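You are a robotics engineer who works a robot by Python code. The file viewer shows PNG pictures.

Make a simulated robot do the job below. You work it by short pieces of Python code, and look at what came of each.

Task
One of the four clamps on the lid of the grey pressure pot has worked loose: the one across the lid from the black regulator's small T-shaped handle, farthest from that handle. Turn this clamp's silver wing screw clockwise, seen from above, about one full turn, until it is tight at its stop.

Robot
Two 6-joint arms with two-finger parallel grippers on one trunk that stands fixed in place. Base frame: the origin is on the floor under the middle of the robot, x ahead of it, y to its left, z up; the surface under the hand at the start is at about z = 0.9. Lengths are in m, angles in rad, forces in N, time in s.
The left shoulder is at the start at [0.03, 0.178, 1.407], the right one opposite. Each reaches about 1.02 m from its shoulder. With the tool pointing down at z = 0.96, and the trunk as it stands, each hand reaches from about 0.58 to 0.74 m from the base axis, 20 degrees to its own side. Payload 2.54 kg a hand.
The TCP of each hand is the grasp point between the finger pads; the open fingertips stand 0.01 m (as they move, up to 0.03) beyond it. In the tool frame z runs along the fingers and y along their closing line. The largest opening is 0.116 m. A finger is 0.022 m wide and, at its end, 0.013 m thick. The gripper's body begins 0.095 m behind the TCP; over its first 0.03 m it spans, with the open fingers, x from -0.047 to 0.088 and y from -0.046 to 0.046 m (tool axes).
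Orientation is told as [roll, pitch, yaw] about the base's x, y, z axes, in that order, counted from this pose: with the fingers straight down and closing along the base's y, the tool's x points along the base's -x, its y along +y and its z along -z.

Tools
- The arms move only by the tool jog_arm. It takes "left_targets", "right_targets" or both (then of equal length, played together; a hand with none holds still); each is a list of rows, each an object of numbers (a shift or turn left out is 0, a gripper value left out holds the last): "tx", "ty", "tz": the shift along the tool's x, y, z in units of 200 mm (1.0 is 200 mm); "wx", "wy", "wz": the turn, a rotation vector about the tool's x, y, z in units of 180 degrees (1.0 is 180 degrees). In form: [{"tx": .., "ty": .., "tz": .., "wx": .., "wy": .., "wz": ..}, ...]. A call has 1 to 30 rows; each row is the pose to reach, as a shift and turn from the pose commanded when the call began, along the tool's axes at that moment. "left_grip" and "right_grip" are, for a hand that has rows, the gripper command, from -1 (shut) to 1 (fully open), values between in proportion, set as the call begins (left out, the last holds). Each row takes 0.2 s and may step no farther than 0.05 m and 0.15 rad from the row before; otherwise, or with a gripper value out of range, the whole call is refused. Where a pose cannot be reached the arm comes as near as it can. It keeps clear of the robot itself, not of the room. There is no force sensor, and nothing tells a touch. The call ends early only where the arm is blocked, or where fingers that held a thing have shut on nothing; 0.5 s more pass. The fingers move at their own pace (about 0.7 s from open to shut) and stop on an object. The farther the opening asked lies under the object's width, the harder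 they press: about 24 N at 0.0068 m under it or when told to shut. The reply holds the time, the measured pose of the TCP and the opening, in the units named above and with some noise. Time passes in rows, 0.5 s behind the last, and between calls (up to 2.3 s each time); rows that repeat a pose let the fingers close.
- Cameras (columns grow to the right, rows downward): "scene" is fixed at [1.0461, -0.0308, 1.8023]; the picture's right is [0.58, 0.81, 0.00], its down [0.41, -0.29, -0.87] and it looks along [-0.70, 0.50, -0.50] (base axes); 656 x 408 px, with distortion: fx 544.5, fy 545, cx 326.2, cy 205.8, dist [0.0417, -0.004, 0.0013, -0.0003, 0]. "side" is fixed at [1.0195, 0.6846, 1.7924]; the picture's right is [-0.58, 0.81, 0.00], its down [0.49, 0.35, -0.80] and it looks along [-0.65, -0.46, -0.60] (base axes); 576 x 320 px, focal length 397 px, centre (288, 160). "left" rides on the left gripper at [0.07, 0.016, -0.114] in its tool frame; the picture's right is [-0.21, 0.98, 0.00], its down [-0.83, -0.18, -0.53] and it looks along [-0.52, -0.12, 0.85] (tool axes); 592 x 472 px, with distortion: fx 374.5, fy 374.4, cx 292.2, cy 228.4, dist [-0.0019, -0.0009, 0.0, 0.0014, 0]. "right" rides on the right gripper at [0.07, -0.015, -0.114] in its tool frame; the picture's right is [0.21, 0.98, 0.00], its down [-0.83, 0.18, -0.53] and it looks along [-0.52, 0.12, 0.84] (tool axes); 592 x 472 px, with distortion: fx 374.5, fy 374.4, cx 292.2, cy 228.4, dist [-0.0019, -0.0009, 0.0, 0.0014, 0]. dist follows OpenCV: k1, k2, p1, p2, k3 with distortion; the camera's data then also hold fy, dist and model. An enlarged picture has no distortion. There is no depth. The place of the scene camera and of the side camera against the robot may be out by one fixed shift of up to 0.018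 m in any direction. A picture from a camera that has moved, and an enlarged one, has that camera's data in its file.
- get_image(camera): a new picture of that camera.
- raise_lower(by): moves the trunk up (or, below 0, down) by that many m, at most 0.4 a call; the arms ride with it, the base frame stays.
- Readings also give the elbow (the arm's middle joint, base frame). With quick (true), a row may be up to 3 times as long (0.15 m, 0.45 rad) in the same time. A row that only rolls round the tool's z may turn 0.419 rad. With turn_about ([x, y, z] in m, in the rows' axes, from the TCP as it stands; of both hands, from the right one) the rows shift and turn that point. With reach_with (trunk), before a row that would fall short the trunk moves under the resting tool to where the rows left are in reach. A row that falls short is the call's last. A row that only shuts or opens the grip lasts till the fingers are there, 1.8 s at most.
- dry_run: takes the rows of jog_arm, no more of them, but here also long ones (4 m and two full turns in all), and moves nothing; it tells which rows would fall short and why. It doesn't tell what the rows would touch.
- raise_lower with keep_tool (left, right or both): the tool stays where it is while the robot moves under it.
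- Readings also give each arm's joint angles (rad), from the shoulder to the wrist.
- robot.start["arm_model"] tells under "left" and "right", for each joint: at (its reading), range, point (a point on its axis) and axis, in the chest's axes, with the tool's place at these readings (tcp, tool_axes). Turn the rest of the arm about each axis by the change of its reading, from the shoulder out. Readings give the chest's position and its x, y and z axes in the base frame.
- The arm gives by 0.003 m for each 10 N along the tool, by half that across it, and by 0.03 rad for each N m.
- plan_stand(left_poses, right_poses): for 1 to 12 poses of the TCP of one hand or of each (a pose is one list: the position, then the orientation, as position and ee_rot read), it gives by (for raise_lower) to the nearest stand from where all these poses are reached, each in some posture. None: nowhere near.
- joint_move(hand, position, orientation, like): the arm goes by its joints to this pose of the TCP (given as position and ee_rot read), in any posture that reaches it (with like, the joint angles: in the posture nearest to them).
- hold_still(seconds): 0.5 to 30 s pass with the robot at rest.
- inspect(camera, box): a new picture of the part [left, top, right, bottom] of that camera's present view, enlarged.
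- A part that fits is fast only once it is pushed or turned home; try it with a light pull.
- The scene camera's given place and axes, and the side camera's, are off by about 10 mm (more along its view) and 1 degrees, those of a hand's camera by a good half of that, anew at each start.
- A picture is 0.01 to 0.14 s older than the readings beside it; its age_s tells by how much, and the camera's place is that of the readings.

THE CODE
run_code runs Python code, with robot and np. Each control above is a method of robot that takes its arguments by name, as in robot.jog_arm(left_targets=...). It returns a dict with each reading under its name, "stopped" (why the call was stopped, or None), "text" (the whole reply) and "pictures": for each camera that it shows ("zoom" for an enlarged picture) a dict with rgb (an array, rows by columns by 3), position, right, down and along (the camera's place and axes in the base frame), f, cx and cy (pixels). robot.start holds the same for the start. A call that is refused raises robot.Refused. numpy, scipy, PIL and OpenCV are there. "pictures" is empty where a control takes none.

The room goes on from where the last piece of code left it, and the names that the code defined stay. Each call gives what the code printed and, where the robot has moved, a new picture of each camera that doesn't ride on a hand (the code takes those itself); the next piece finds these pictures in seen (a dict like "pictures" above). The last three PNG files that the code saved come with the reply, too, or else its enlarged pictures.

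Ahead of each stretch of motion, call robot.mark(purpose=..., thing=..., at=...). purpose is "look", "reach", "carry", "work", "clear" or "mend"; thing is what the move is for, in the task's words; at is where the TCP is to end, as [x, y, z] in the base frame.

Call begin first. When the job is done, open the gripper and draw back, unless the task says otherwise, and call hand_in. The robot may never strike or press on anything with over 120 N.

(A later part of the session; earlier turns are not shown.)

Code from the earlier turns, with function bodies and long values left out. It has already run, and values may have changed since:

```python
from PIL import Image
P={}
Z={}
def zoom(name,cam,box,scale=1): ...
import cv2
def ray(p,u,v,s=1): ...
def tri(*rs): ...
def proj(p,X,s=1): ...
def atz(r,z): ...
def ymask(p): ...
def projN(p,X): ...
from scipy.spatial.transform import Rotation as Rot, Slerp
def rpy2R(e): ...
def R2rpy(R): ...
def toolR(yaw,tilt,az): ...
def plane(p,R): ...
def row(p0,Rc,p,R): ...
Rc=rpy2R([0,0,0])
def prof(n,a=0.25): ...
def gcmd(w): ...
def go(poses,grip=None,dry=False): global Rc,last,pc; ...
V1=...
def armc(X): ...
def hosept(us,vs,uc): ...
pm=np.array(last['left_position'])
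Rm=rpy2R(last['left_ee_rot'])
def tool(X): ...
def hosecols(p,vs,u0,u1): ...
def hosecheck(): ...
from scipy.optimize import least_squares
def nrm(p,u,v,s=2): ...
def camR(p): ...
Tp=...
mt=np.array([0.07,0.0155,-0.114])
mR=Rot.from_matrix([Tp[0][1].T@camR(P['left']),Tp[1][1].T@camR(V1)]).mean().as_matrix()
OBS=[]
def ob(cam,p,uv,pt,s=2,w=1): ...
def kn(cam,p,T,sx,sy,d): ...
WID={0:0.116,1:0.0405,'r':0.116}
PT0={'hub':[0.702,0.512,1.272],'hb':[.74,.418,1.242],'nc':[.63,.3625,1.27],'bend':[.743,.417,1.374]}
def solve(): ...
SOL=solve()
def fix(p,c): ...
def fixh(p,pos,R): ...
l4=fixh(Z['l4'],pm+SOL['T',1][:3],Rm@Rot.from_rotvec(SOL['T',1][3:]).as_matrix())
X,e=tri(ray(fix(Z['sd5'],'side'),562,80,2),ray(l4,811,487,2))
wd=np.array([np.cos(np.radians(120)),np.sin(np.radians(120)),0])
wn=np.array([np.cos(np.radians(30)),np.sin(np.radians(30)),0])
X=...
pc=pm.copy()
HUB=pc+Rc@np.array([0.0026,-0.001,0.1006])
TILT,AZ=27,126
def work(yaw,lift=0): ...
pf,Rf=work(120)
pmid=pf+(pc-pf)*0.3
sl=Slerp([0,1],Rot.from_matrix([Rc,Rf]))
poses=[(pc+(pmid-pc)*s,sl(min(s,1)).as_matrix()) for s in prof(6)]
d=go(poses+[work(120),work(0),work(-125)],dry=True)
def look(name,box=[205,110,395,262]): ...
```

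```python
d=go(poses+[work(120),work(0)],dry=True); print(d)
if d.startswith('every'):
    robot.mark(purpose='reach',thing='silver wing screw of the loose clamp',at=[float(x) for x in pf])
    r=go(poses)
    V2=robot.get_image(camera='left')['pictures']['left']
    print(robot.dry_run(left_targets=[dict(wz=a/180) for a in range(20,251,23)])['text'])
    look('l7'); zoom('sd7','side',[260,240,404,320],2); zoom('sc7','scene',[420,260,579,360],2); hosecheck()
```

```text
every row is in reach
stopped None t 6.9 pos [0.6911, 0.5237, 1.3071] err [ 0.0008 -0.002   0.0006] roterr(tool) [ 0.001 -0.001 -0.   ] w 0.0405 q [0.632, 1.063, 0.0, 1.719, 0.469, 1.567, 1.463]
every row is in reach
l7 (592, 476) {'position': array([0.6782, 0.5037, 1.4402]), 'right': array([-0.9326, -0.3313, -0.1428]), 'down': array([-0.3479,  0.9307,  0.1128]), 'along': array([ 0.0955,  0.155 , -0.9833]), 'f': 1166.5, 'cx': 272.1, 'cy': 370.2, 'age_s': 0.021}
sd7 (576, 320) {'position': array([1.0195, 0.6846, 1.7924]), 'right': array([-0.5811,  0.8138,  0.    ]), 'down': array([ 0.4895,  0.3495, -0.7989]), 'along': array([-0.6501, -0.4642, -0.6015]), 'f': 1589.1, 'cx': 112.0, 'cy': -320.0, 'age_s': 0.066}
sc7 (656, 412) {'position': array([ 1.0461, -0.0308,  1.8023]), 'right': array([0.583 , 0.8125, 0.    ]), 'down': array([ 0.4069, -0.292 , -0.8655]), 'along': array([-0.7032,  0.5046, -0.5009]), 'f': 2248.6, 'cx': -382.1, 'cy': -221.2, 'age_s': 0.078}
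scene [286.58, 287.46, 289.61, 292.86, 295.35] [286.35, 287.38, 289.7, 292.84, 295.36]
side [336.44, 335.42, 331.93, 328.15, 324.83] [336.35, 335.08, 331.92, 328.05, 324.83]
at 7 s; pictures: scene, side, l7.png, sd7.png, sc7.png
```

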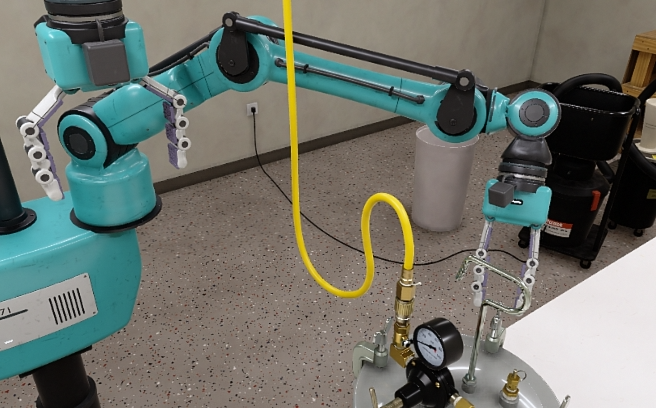

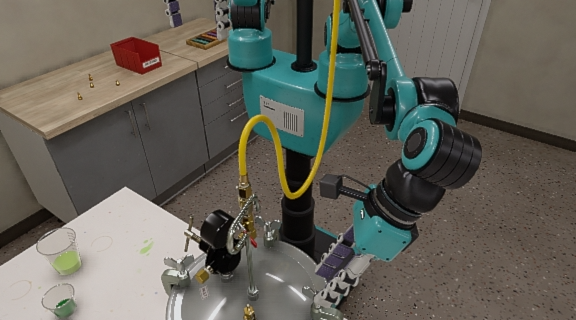

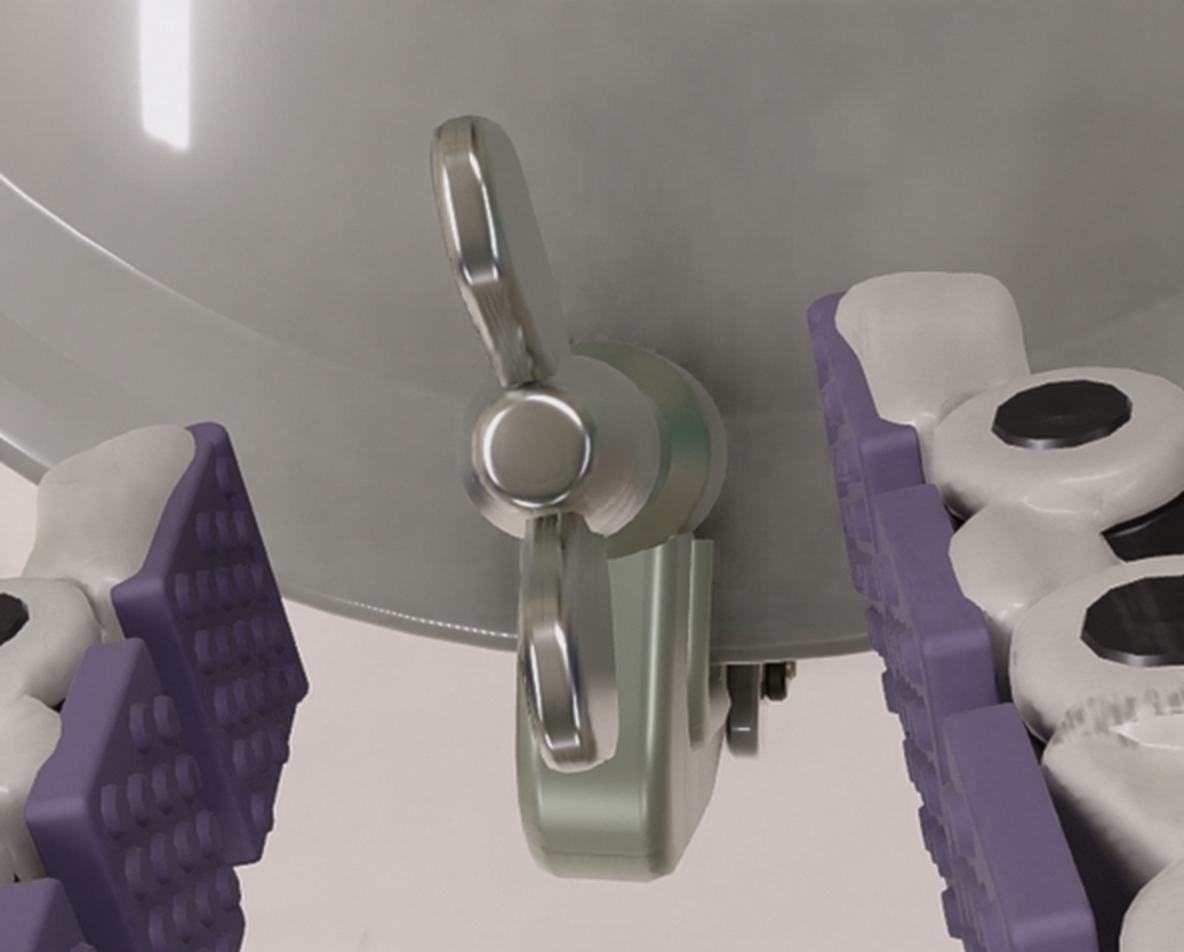

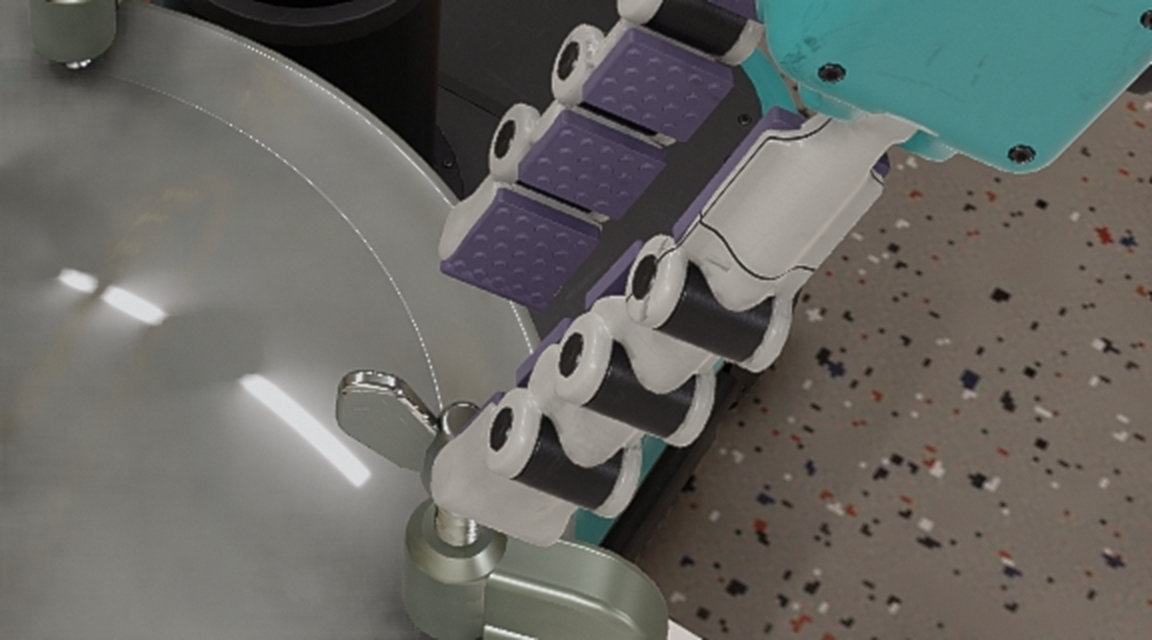

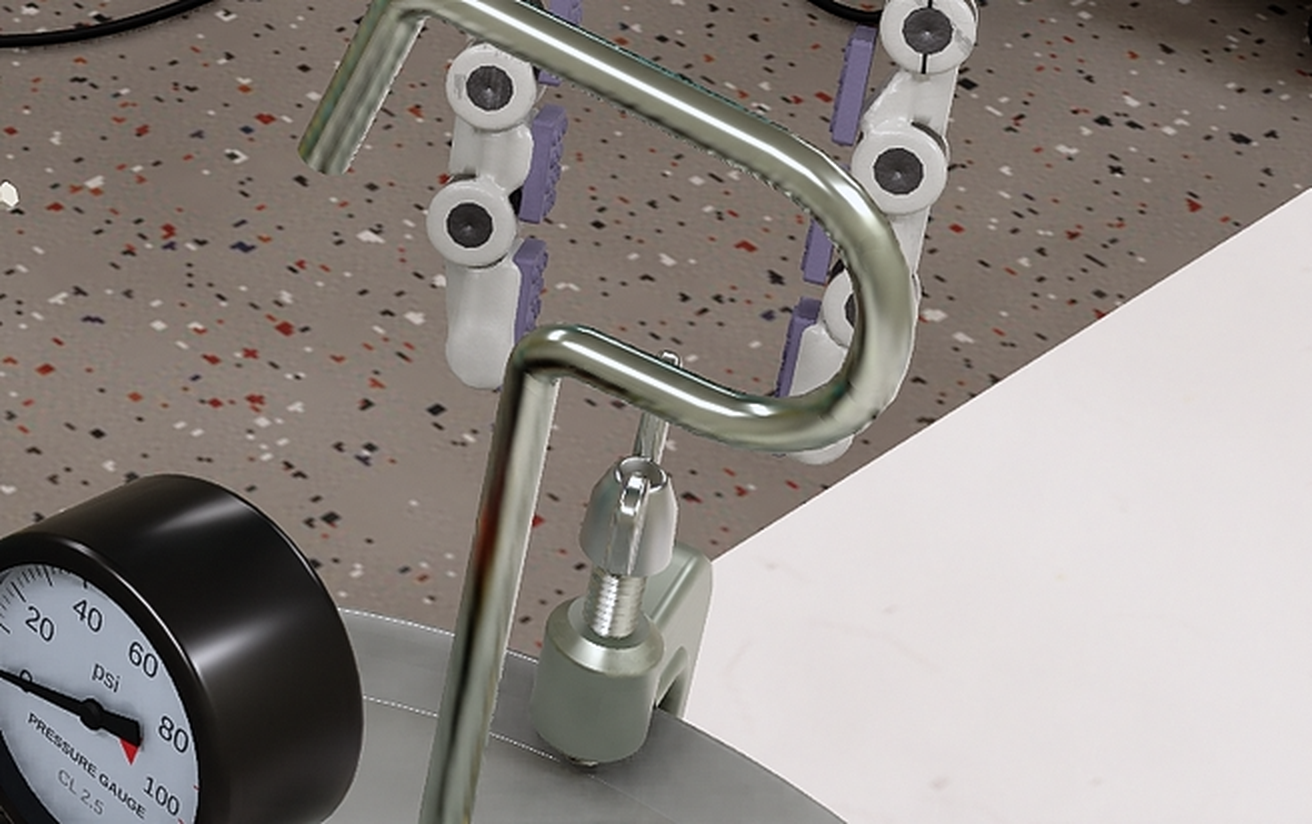

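```python
Tp[2]=(pc.copy(),Rc.copy()); WID[2]=0.0405
ob(2,Z['l7'],(532,447),'hub')
kn('scene',Z['sc7'],2,1,1,{3:(467,225),2:(489,88)}); kn('scene',Z['sc7'],2,1,-1,{2:(898,175),1:(926,32)})
kn('side',Z['sd7'],2,1,-1,{3:(501,427),2:(571,353),1:(643,278)}); kn('side',Z['sd7'],2,1,1,{3:(504,137),2:(567,59)})
SOL=solve(); H2=np.array(PT0['hub'])+SOL['hub']
pm=pc+SOL['T',2][:3]; Rm=Rc@Rot.from_rotvec(SOL['T',2][3:]).as_matrix()
print('hub tool',tool(H2),'expected',(Rc.T@(HUB-pc)).round(4))
l7=fixh(Z['l7'],pm,Rm); sd7=fix(Z['sd7'],'side')
def aty(r,y):
    o,d=r; o=Rm.T@(o-pm); d=Rm.T@d; return (o+d*(y-o[1])/d[1]).round(4)
print('pad corners side',aty(ray(sd7,440,269,2),0.0207),aty(ray(sd7,546,315,2),0.0207),aty(ray(sd7,500,194,2),0.0207),aty(ray(sd7,602,237,2),0.0207))
print('pad corners hand',aty(ray(l7,222,422,2),-0.0207),aty(ray(l7,310,690,2),-0.0207),aty(ray(l7,806,300,2),0.0207))
```

```text
rms 0.6994455584499154
m [ 0.0004  0.0016 -0.0013  0.0042 -0.0077 -0.0007] [0.0013 0.0003 0.0024 0.0029 0.0022 0.0013]
scene [-0.0057 -0.0043 -0.0107 -0.0016  0.0037 -0.0055] [0.0026 0.0028 0.0027 0.0028 0.0043 0.0019]
side [-0.0025  0.0001 -0.001  -0.0073 -0.003   0.0089] [0.0017 0.0025 0.0035 0.0038 0.0034 0.0022]
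f [-0.003   0.0018 -0.0011] [0.0012 0.0002 0.0001]
('T', 0) [-0.0009  0.0003 -0.0006  0.0008 -0.      0.0001] [0.0008 0.0008 0.0008 0.0023 0.0027 0.0025]
('T', 1) [ 0.0002  0.0003 -0.0001  0.0008 -0.0006  0.0003] [0.0007 0.0007 0.0007 0.0025 0.0025 0.003 ]
('T', 'r') [ 0.001  -0.0004  0.0007 -0.0008  0.0008  0.0009] [0.0008 0.0008 0.0008 0.0024 0.003  0.0029]
('T', 2) [-0.0002 -0.0001  0.0002 -0.0011 -0.0006  0.0001] [0.0007 0.0007 0.0007 0.0026 0.0028 0.0028]
('z', 0.0405) [0.0073] [0.0024]
('z', 0.116) [-0.0124] [0.0024]
hub [ 0.0004 -0.0009 -0.0067] [0.0009 0.001  0.0025]
hb [ 0.0012 -0.0027 -0.0065] [0.002  0.0019 0.0032]
nc [ 0.0007 -0.0022 -0.0065] [0.0021 0.0018 0.0031]
bend [-0.0006 -0.0028 -0.0052] [0.0019 0.0017 0.0028]
hub tool [-0.002  -0.0013  0.0455] expected [-0.0002 -0.0005  0.0399]
pad corners side [0.01   0.0207 0.0338] [-0.0139  0.0207  0.0346] [0.0107 0.0207 0.009 ] [-0.0116  0.0207  0.0093]
pad corners hand [ 0.0097 -0.0207  0.0342] [-0.0129 -0.0207  0.0346] [0.0057 0.0207 0.0442]
at 7 s; pictures: none, as the robot has not moved
```

```python
HUB=HUB+Rc@np.array([-0.0005,-0.0008,0.0008]); print(HUB)
pf,Rf=work(120)
robot.mark(purpose='reach',thing='silver wing screw of the loose clamp',at=[float(x) for x in pf])
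r=go([(pc+(pf-pc)*s,Rf) for s in prof(4)],grip=gcmd(0.028))
if r['stopped'] is None:
    r=go([(pf,Rf)],grip=-1)
look('l8'); zoom('sd8','side',[260,240,404,320],2); zoom('sc8','scene',[420,260,579,360],2); hosecheck()
```

```text
[0.70200618 0.51195874 1.26996175]
stopped None t 8.2 pos [0.6965, 0.5201, 1.2807] err [ 0.0012 -0.001   0.0005] roterr(tool) [-0.001 -0.    -0.   ] w 0.0282 q [0.623, 1.091, 0.0, 1.775, 0.471, 1.564, 1.47]
stopped None t 8.9 pos [0.6969, 0.5199, 1.2804] err [ 0.0016 -0.0012  0.0002] roterr(tool) [ 0.002 -0.001 -0.002] w 0.0155 q [0.623, 1.093, 0.0, 1.775, 0.471, 1.564, 1.471]
l8 (592, 476) {'position': array([0.6828, 0.4985, 1.4133]), 'right': array([-0.9329, -0.3308, -0.1424]), 'down': array([-0.3472,  0.931 ,  0.1126]), 'along': array([ 0.0953,  0.1545, -0.9834]), 'f': 1166.5, 'cx': 272.1, 'cy': 370.2, 'age_s': 0.025}
sd8 (576, 320) {'position': array([1.0195, 0.6846, 1.7924]), 'right': array([-0.5811,  0.8138,  0.    ]), 'down': array([ 0.4895,  0.3495, -0.7989]), 'along': array([-0.6501, -0.4642, -0.6015]), 'f': 1589.1, 'cx': 112.0, 'cy': -320.0, 'age_s': 0.069}
sc8 (656, 412) {'position': array([ 1.0461, -0.0308,  1.8023]), 'right': array([0.583 , 0.8125, 0.    ]), 'down': array([ 0.4069, -0.292 , -0.8655]), 'along': array([-0.7032,  0.5046, -0.5009]), 'f': 2248.6, 'cx': -382.1, 'cy': -221.2, 'age_s': 0.081}
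scene [286.58, 287.46, 289.61, 292.86, 295.35] [286.35, 287.37, 289.74, 292.85, 295.35]
side [336.44, 335.42, 331.93, 328.15, 324.83] [335.55, 335.01, 331.88, 328.05, 324.83]
at 9 s; pictures: scene, side, l8.png, sd8.png, sc8.png
```

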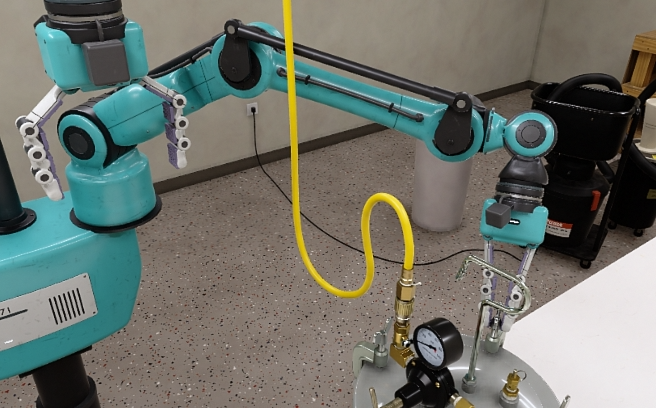

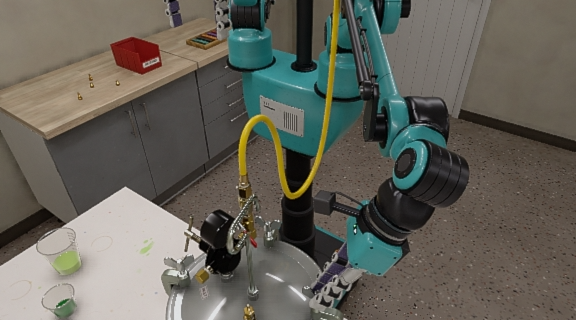

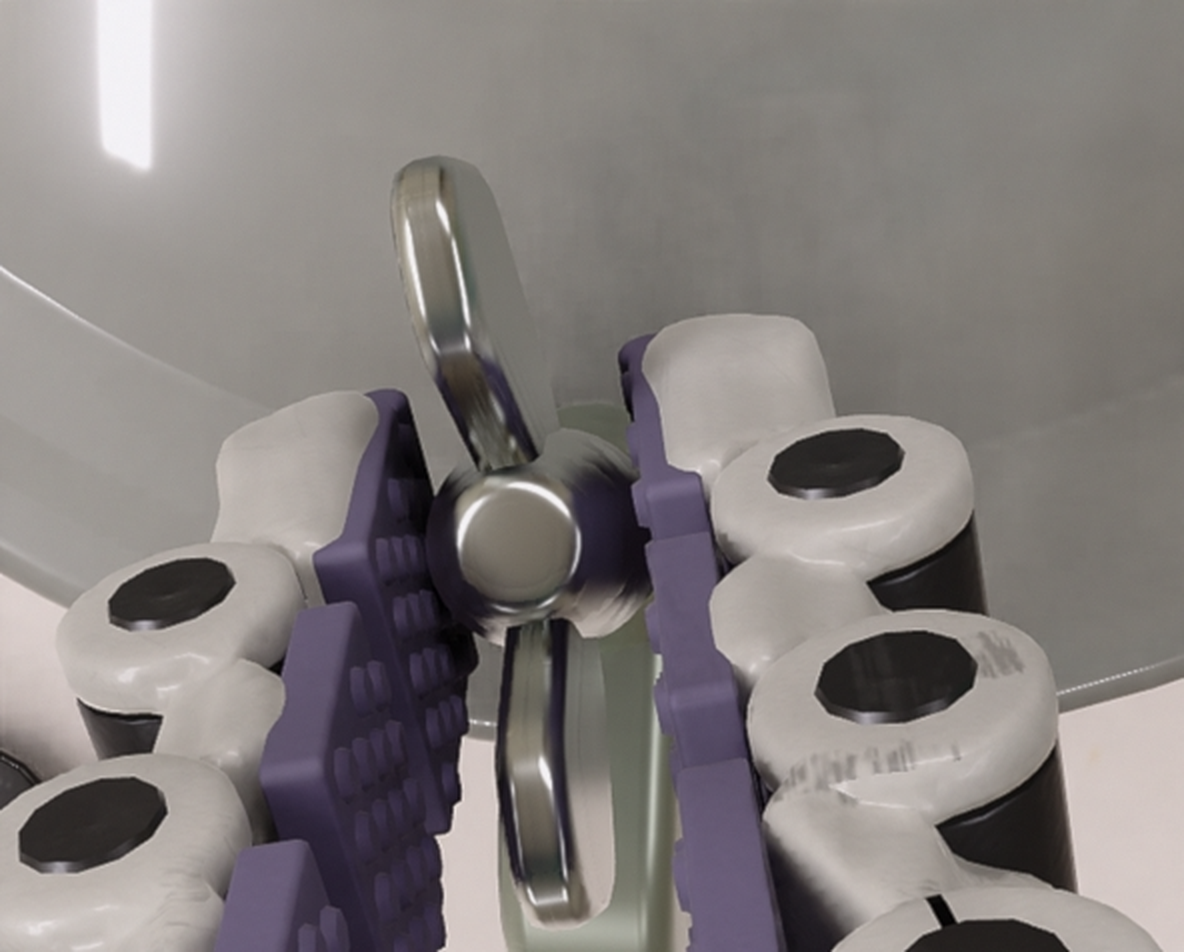

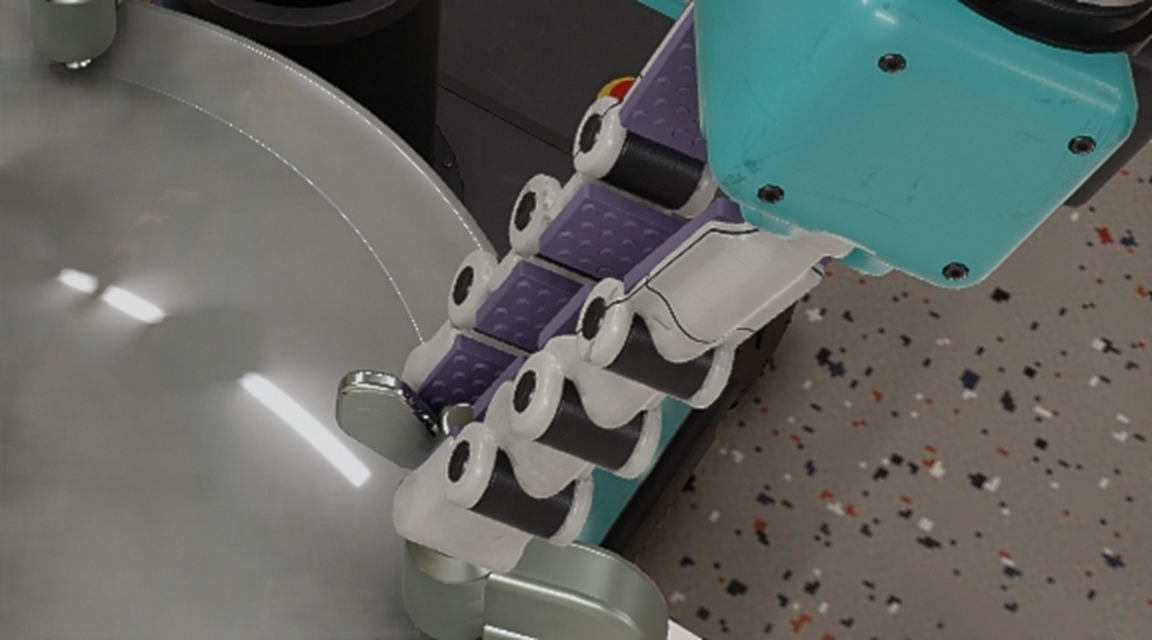

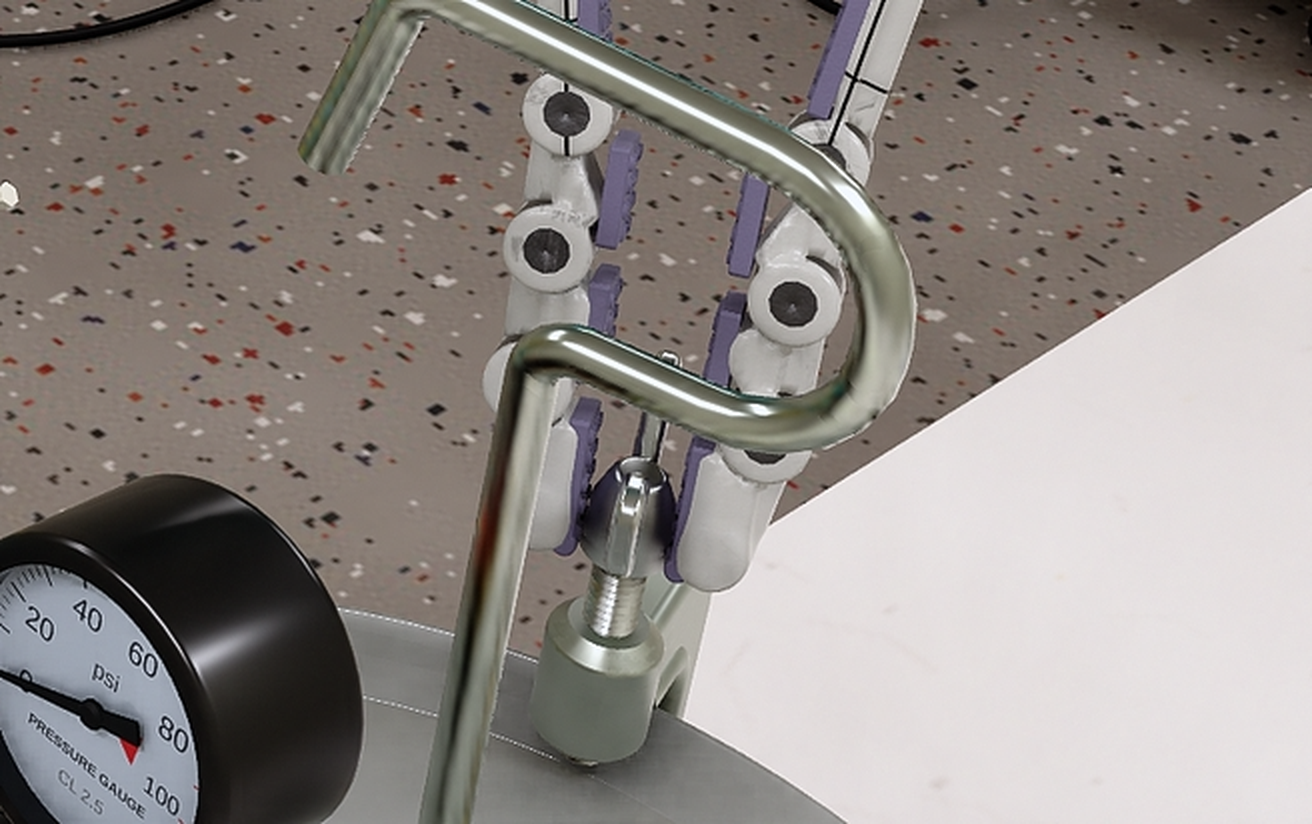

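```python
YAW=120
def turn(to,n,grip=None,a=0.25):
    global YAW
    r=go([work(YAW+(to-YAW)*s) for s in prof(n,a)],grip=grip); YAW=to; return r
robot.mark(purpose='work',thing='silver wing screw of the loose clamp',at=[float(x) for x in pf])
r=turn(30,9)
look('l9'); zoom('sd9','side',[260,240,404,320],2); zoom('sc9','scene',[420,260,579,360],2); hosecheck()
```

```text
stopped None t 11.3 pos [0.6985, 0.5218, 1.2803] err [0.0032 0.0007 0.0001] roterr(tool) [-0.009  0.002 -0.002] w 0.018 q [0.621, 1.1, 0.0, 1.761, 0.463, 1.562, -0.099]
l9 (592, 476) {'position': array([0.6037, 0.5399, 1.3742]), 'right': array([-0.2458,  0.872 , -0.4233]), 'down': array([0.6498, 0.4723, 0.5957]), 'along': array([ 0.7193, -0.1286, -0.6827]), 'f': 1166.5, 'cx': 272.1, 'cy': 370.2, 'age_s': 0.045}
sd9 (576, 320) {'position': array([1.0195, 0.6846, 1.7924]), 'right': array([-0.5811,  0.8138,  0.    ]), 'down': array([ 0.4895,  0.3495, -0.7989]), 'along': array([-0.6501, -0.4642, -0.6015]), 'f': 1589.1, 'cx': 112.0, 'cy': -320.0, 'age_s': 0.09}
sc9 (656, 412) {'position': array([ 1.0461, -0.0308,  1.8023]), 'right': array([0.583 , 0.8125, 0.    ]), 'down': array([ 0.4069, -0.292 , -0.8655]), 'along': array([-0.7032,  0.5046, -0.5009]), 'f': 2248.6, 'cx': -382.1, 'cy': -221.2, 'age_s': 0.101}
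scene [286.58, 287.46, 289.61, 292.86, 295.35] [286.34, 287.38, 289.76, 292.84, 295.28]
side [336.44, 335.42, 331.93, 328.15, 324.83] [335.53, 334.93, 331.89, 328.05, 324.83]
at 11 s; pictures: scene, side, l9.png, sd9.png, sc9.png
```

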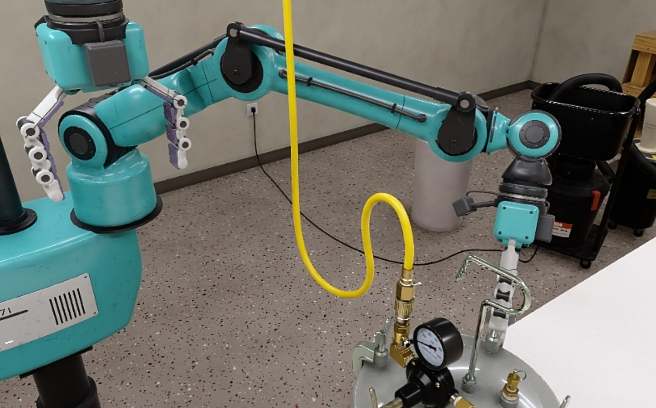

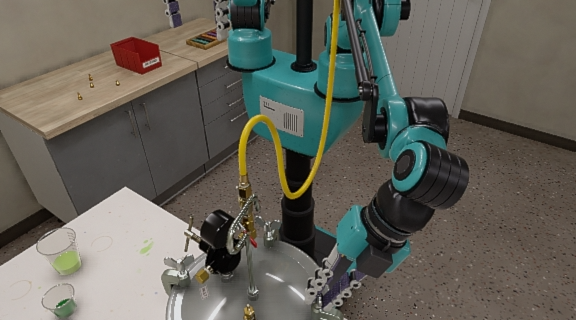

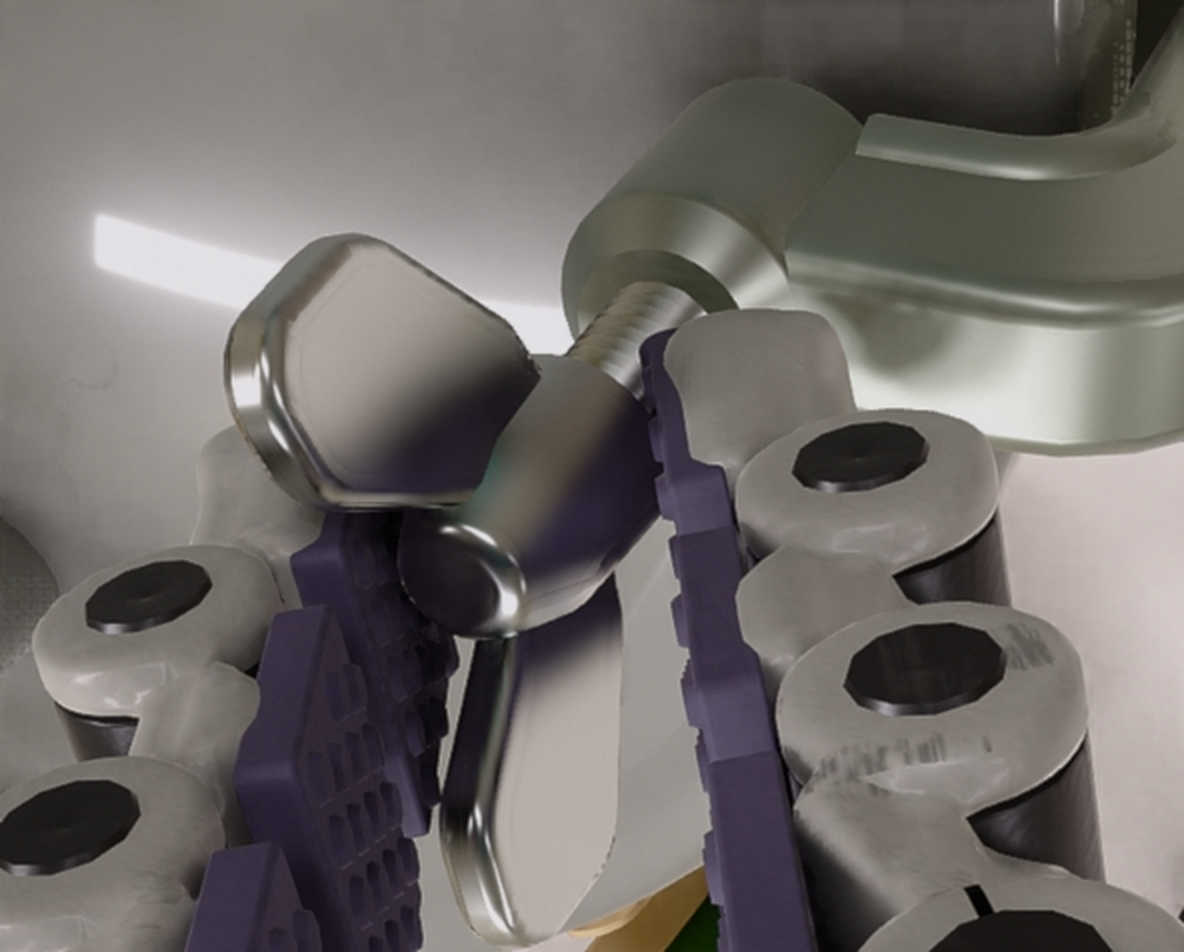

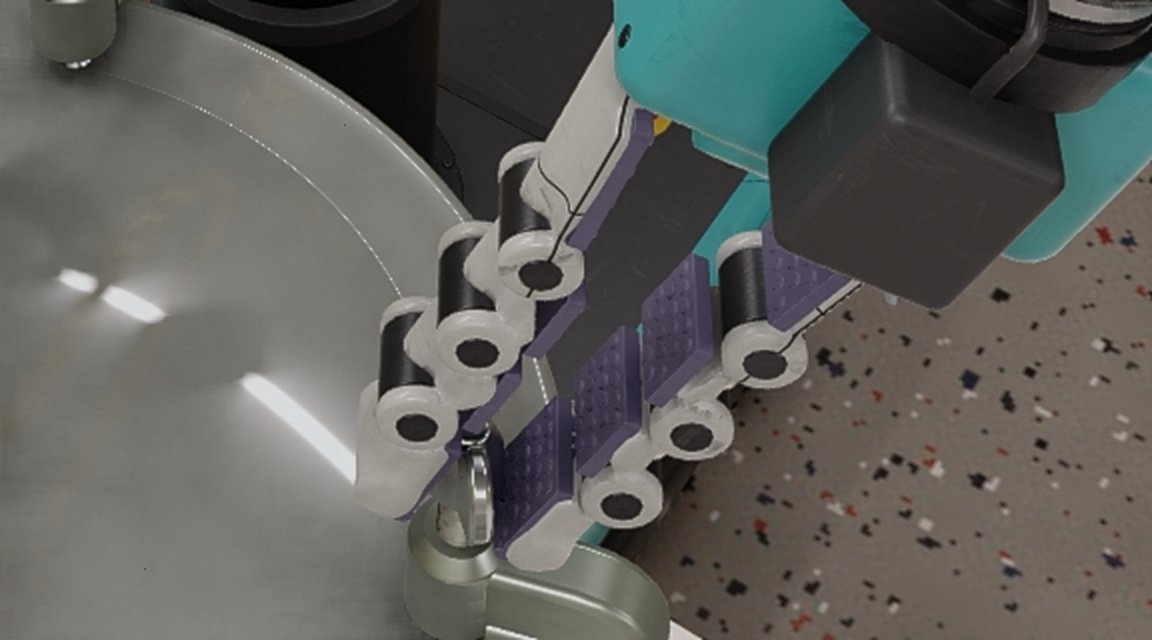

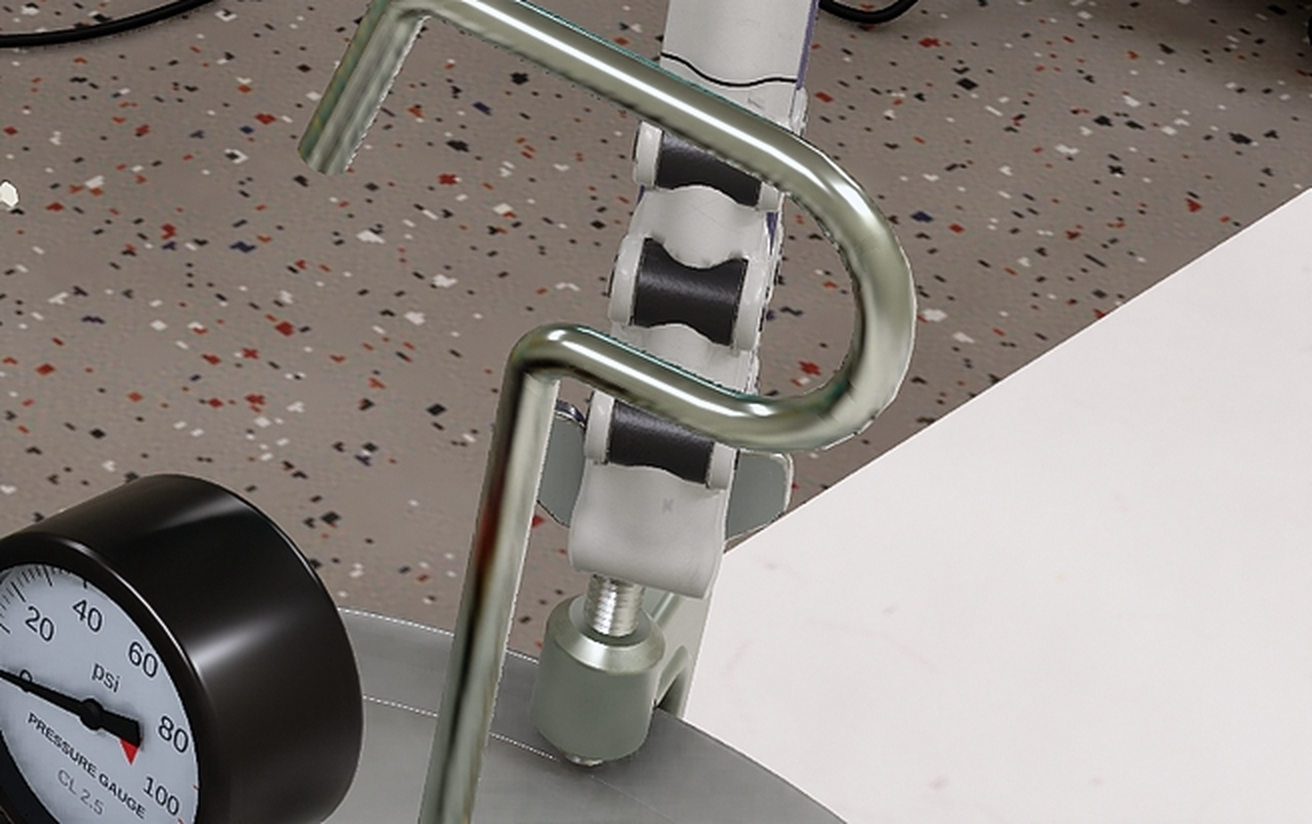

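```python
robot.mark(purpose='work',thing='silver wing screw of the loose clamp',at=[float(x) for x in pf])
r=turn(-65,9)
look('l10'); zoom('sd10','side',[260,240,404,320],2); zoom('sc10','scene',[420,260,579,360],2); hosecheck()
```

```text
stopped None t 13.5 pos [0.6953, 0.5182, 1.2833] err [-0.     -0.0029  0.0031] roterr(tool) [ 0.001 -0.007  0.005] w 0.0156 q [0.625, 1.1, 0.0, 1.765, 0.475, 1.569, -1.765]
l10 (592, 476) {'position': array([0.6549, 0.6265, 1.3539]), 'right': array([0.9513, 0.2491, 0.1816]), 'down': array([-0.0123, -0.5579,  0.8297]), 'along': array([ 0.308 , -0.7916, -0.5277]), 'f': 1166.5, 'cx': 272.1, 'cy': 370.2, 'age_s': 0.049}
sd10 (576, 320) {'position': array([1.0195, 0.6846, 1.7924]), 'right': array([-0.5811,  0.8138,  0.    ]), 'down': array([ 0.4895,  0.3495, -0.7989]), 'along': array([-0.6501, -0.4642, -0.6015]), 'f': 1589.1, 'cx': 112.0, 'cy': -320.0, 'age_s': 0.093}
sc10 (656, 412) {'position': array([ 1.0461, -0.0308,  1.8023]), 'right': array([0.583 , 0.8125, 0.    ]), 'down': array([ 0.4069, -0.292 , -0.8655]), 'along': array([-0.7032,  0.5046, -0.5009]), 'f': 2248.6, 'cx': -382.1, 'cy': -221.2, 'age_s': 0.105}
scene [286.58, 287.46, 289.61, 292.86, 295.35] [285.99, 286.98, 289.04, 292.19, 294.64]
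side [336.44, 335.42, 331.93, 328.15, 324.83] [335.47, 334.4, 331.65, 327.94, 324.37]
at 13 s; pictures: scene, side, l10.png, sd10.png, sc10.png
```

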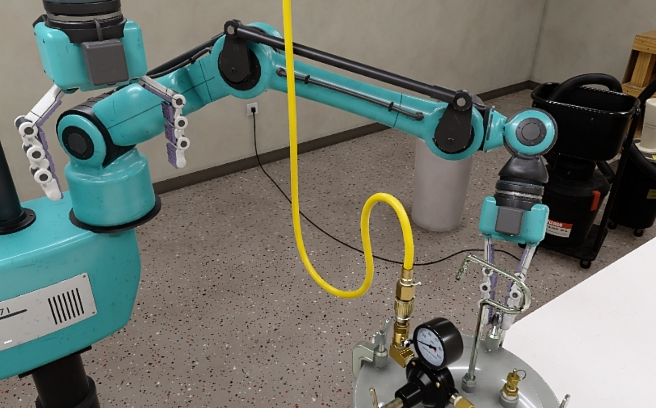

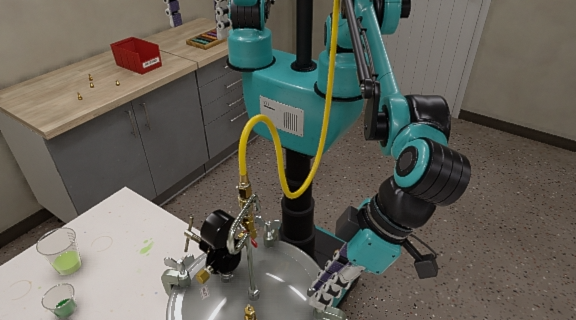

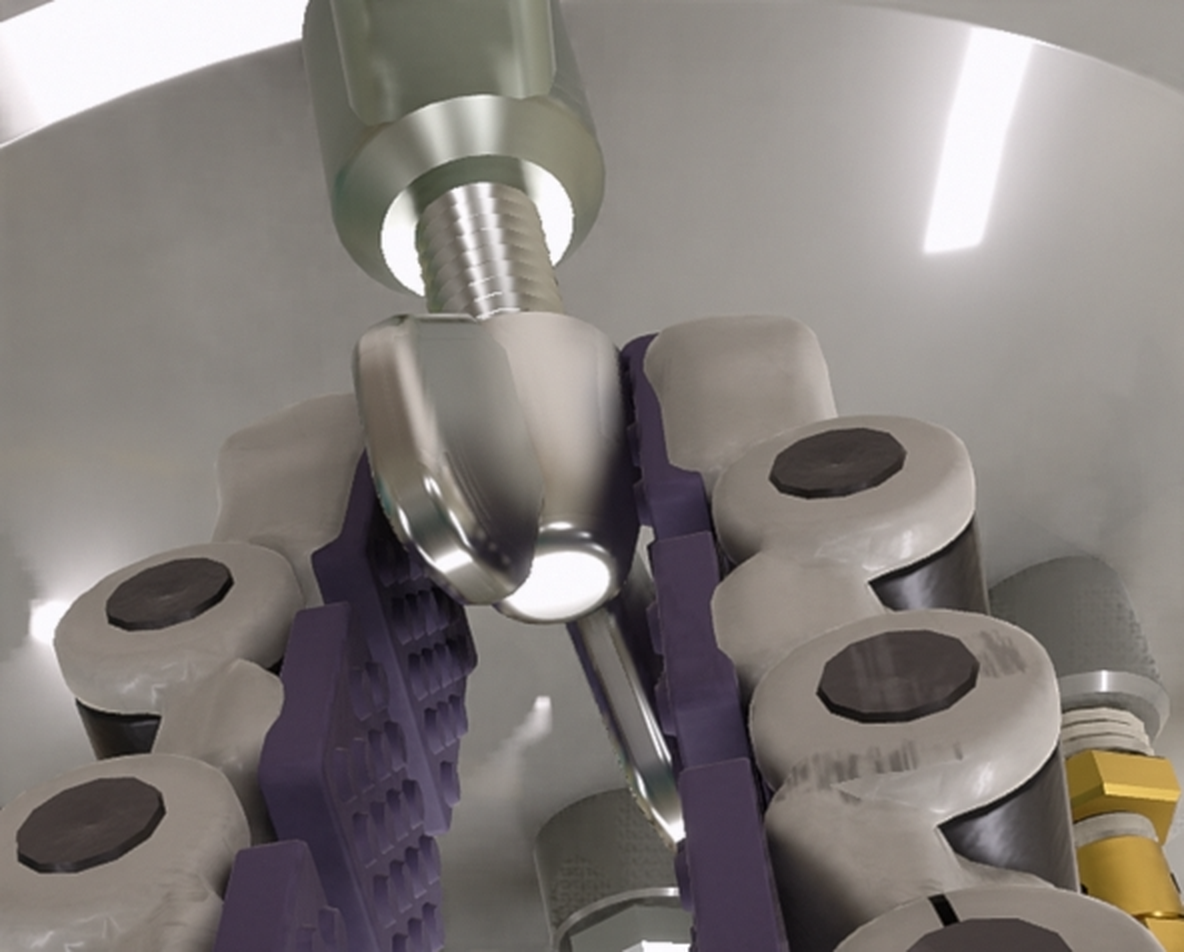

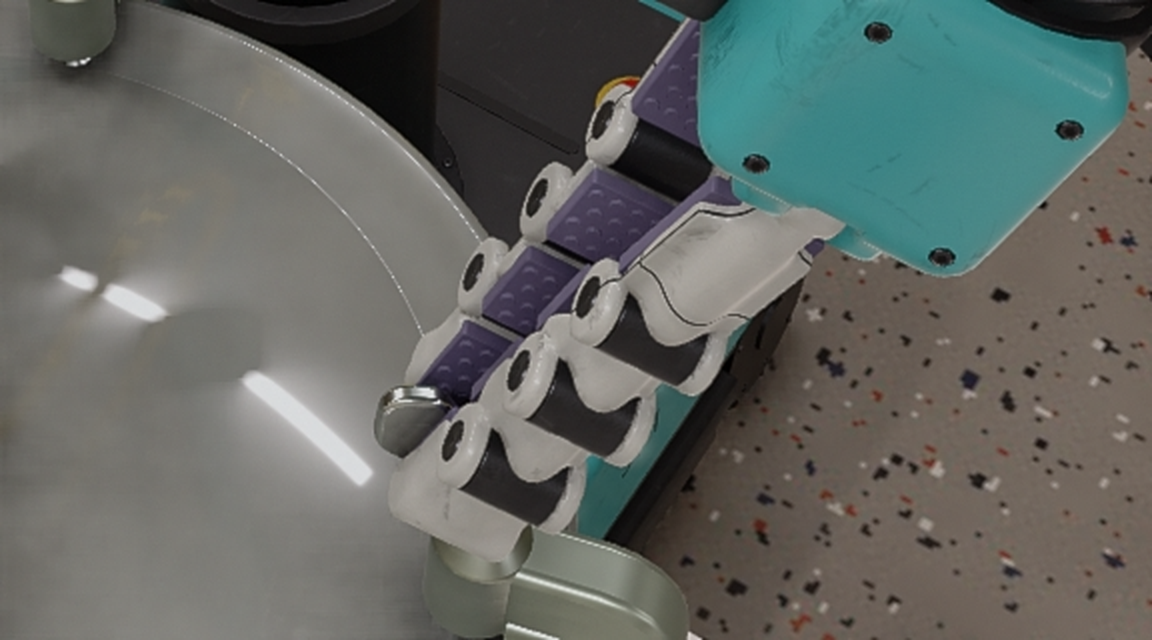

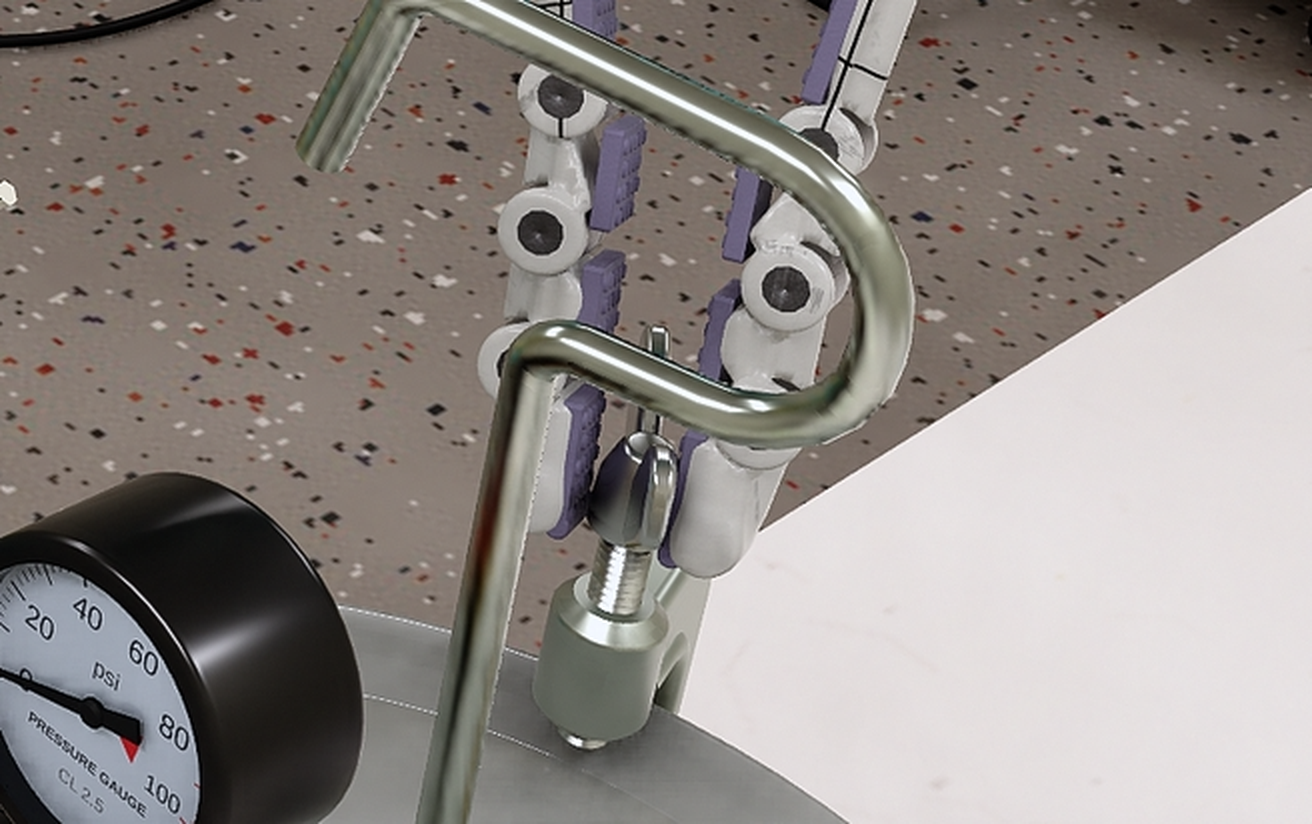

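```python
zoom('sd11','side',[280,275,361,320],2)
zoom('sc11','scene',[450,300,547,360],2)
V3=robot.get_image(camera='left')['pictures']['left']
Image.fromarray(V3['rgb']).resize((1184,944),Image.LANCZOS).save('left.png')
def shift(a,b,box):
    l,t,r_,bt=[int(x/2) for x in box]
    A=cv2.cvtColor(Z[a]['rgb'],cv2.COLOR_RGB2GRAY);B=cv2.cvtColor(Z[b]['rgb'],cv2.COLOR_RGB2GRAY)
    A=cv2.resize(A,None,fx=4,fy=4,interpolation=cv2.INTER_CUBIC);B=cv2.resize(B,None,fx=4,fy=4,interpolation=cv2.INTER_CUBIC)
    m=cv2.matchTemplate(B,A[4*t:4*bt,4*l:4*r_],cv2.TM_CCOEFF_NORMED);_,mx,_,loc=cv2.minMaxLoc(m)
    return (loc[0]/4-l)*2,(loc[1]/4-t)*2,round(mx,2)
for b in ['8','9','10']:
    print(b,'gauge',shift('sc7','sc'+b,[20,560,200,800]),'handle',shift('sc7','sc'+b,[280,60,420,200]),'boss',shift('sc7','sc'+b,[535,600,660,750]),
      'side near clamp',shift('sd7','sd'+b,[25,10,125,80]),'side boss',shift('sd7','sd'+b,[500,560,680,625]))
print(last['text'])
```

```text
sd11 (576, 320) {'position': array([1.0195, 0.6846, 1.7924]), 'right': array([-0.5811,  0.8138,  0.    ]), 'down': array([ 0.4895,  0.3495, -0.7989]), 'along': array([-0.6501, -0.4642, -0.6015]), 'f': 2825.1, 'cx': 56.9, 'cy': -817.8, 'age_s': 0.093}
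sc11 (656, 412) {'position': array([ 1.0461, -0.0308,  1.8023]), 'right': array([0.583 , 0.8125, 0.    ]), 'down': array([ 0.4069, -0.292 , -0.8655]), 'along': array([-0.7032,  0.5046, -0.5009]), 'f': 3721.9, 'cx': -841.6, 'cy': -636.0, 'age_s': 0.105}
8 gauge (0.0, 0.0, 1.0) handle (0.0, 0.0, 0.98) boss (0.0, 0.0, 1.0) side near clamp (0.0, 0.0, 1.0) side boss (0.0, 0.0, 0.98)
9 gauge (0.0, 0.0, 1.0) handle (0.0, 0.0, 0.95) boss (1.0, -2.0, 0.98) side near clamp (0.0, 0.0, 1.0) side boss (2.0, 0.5, 0.96)
10 gauge (0.5, -1.5, 0.99) handle (-3.0, -1.0, 0.83) boss (5.0, -25.0, 0.9) side near clamp (0.0, -2.0, 0.99) side boss (19.0, -1.5, 0.95)
clock: 13.5
left_position: [0.6953, 0.5182, 1.2833]
left_ee_rot: [0.098, -0.468, -1.163]
left_grip_width: 0.0156
left_joint angles: [0.625, 1.1, 0.0, 1.765, 0.475, 1.569, -1.765]
left_elbow: [0.2871, 0.3632, 1.5657]
right_position: [0.4874, 0.0922, 1.5341]
right_ee_rot: [-0.002, 0.002, 0.001]
right_grip_width: 0.1163
right_joint angles: [-0.534, 0.295, 0.0, 1.457, -0.002, 1.571, 0.534]
right_elbow: [0.1187, -0.1293, 1.7439]
left joints allow a turn about the tool's z of: [1.222, -4.712]
trunk travel left (down, up): [-0.455, 0.085]
chest position: [0.0033, 0.001, 1.4062]
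chest axes: [[1.0, 0.0, -0.0026], [0.0, 1.0, -0.0012], [0.0026, 0.0012, 1.0]]
at 13 s; pictures: sd11.png, sc11.png, left.png
```

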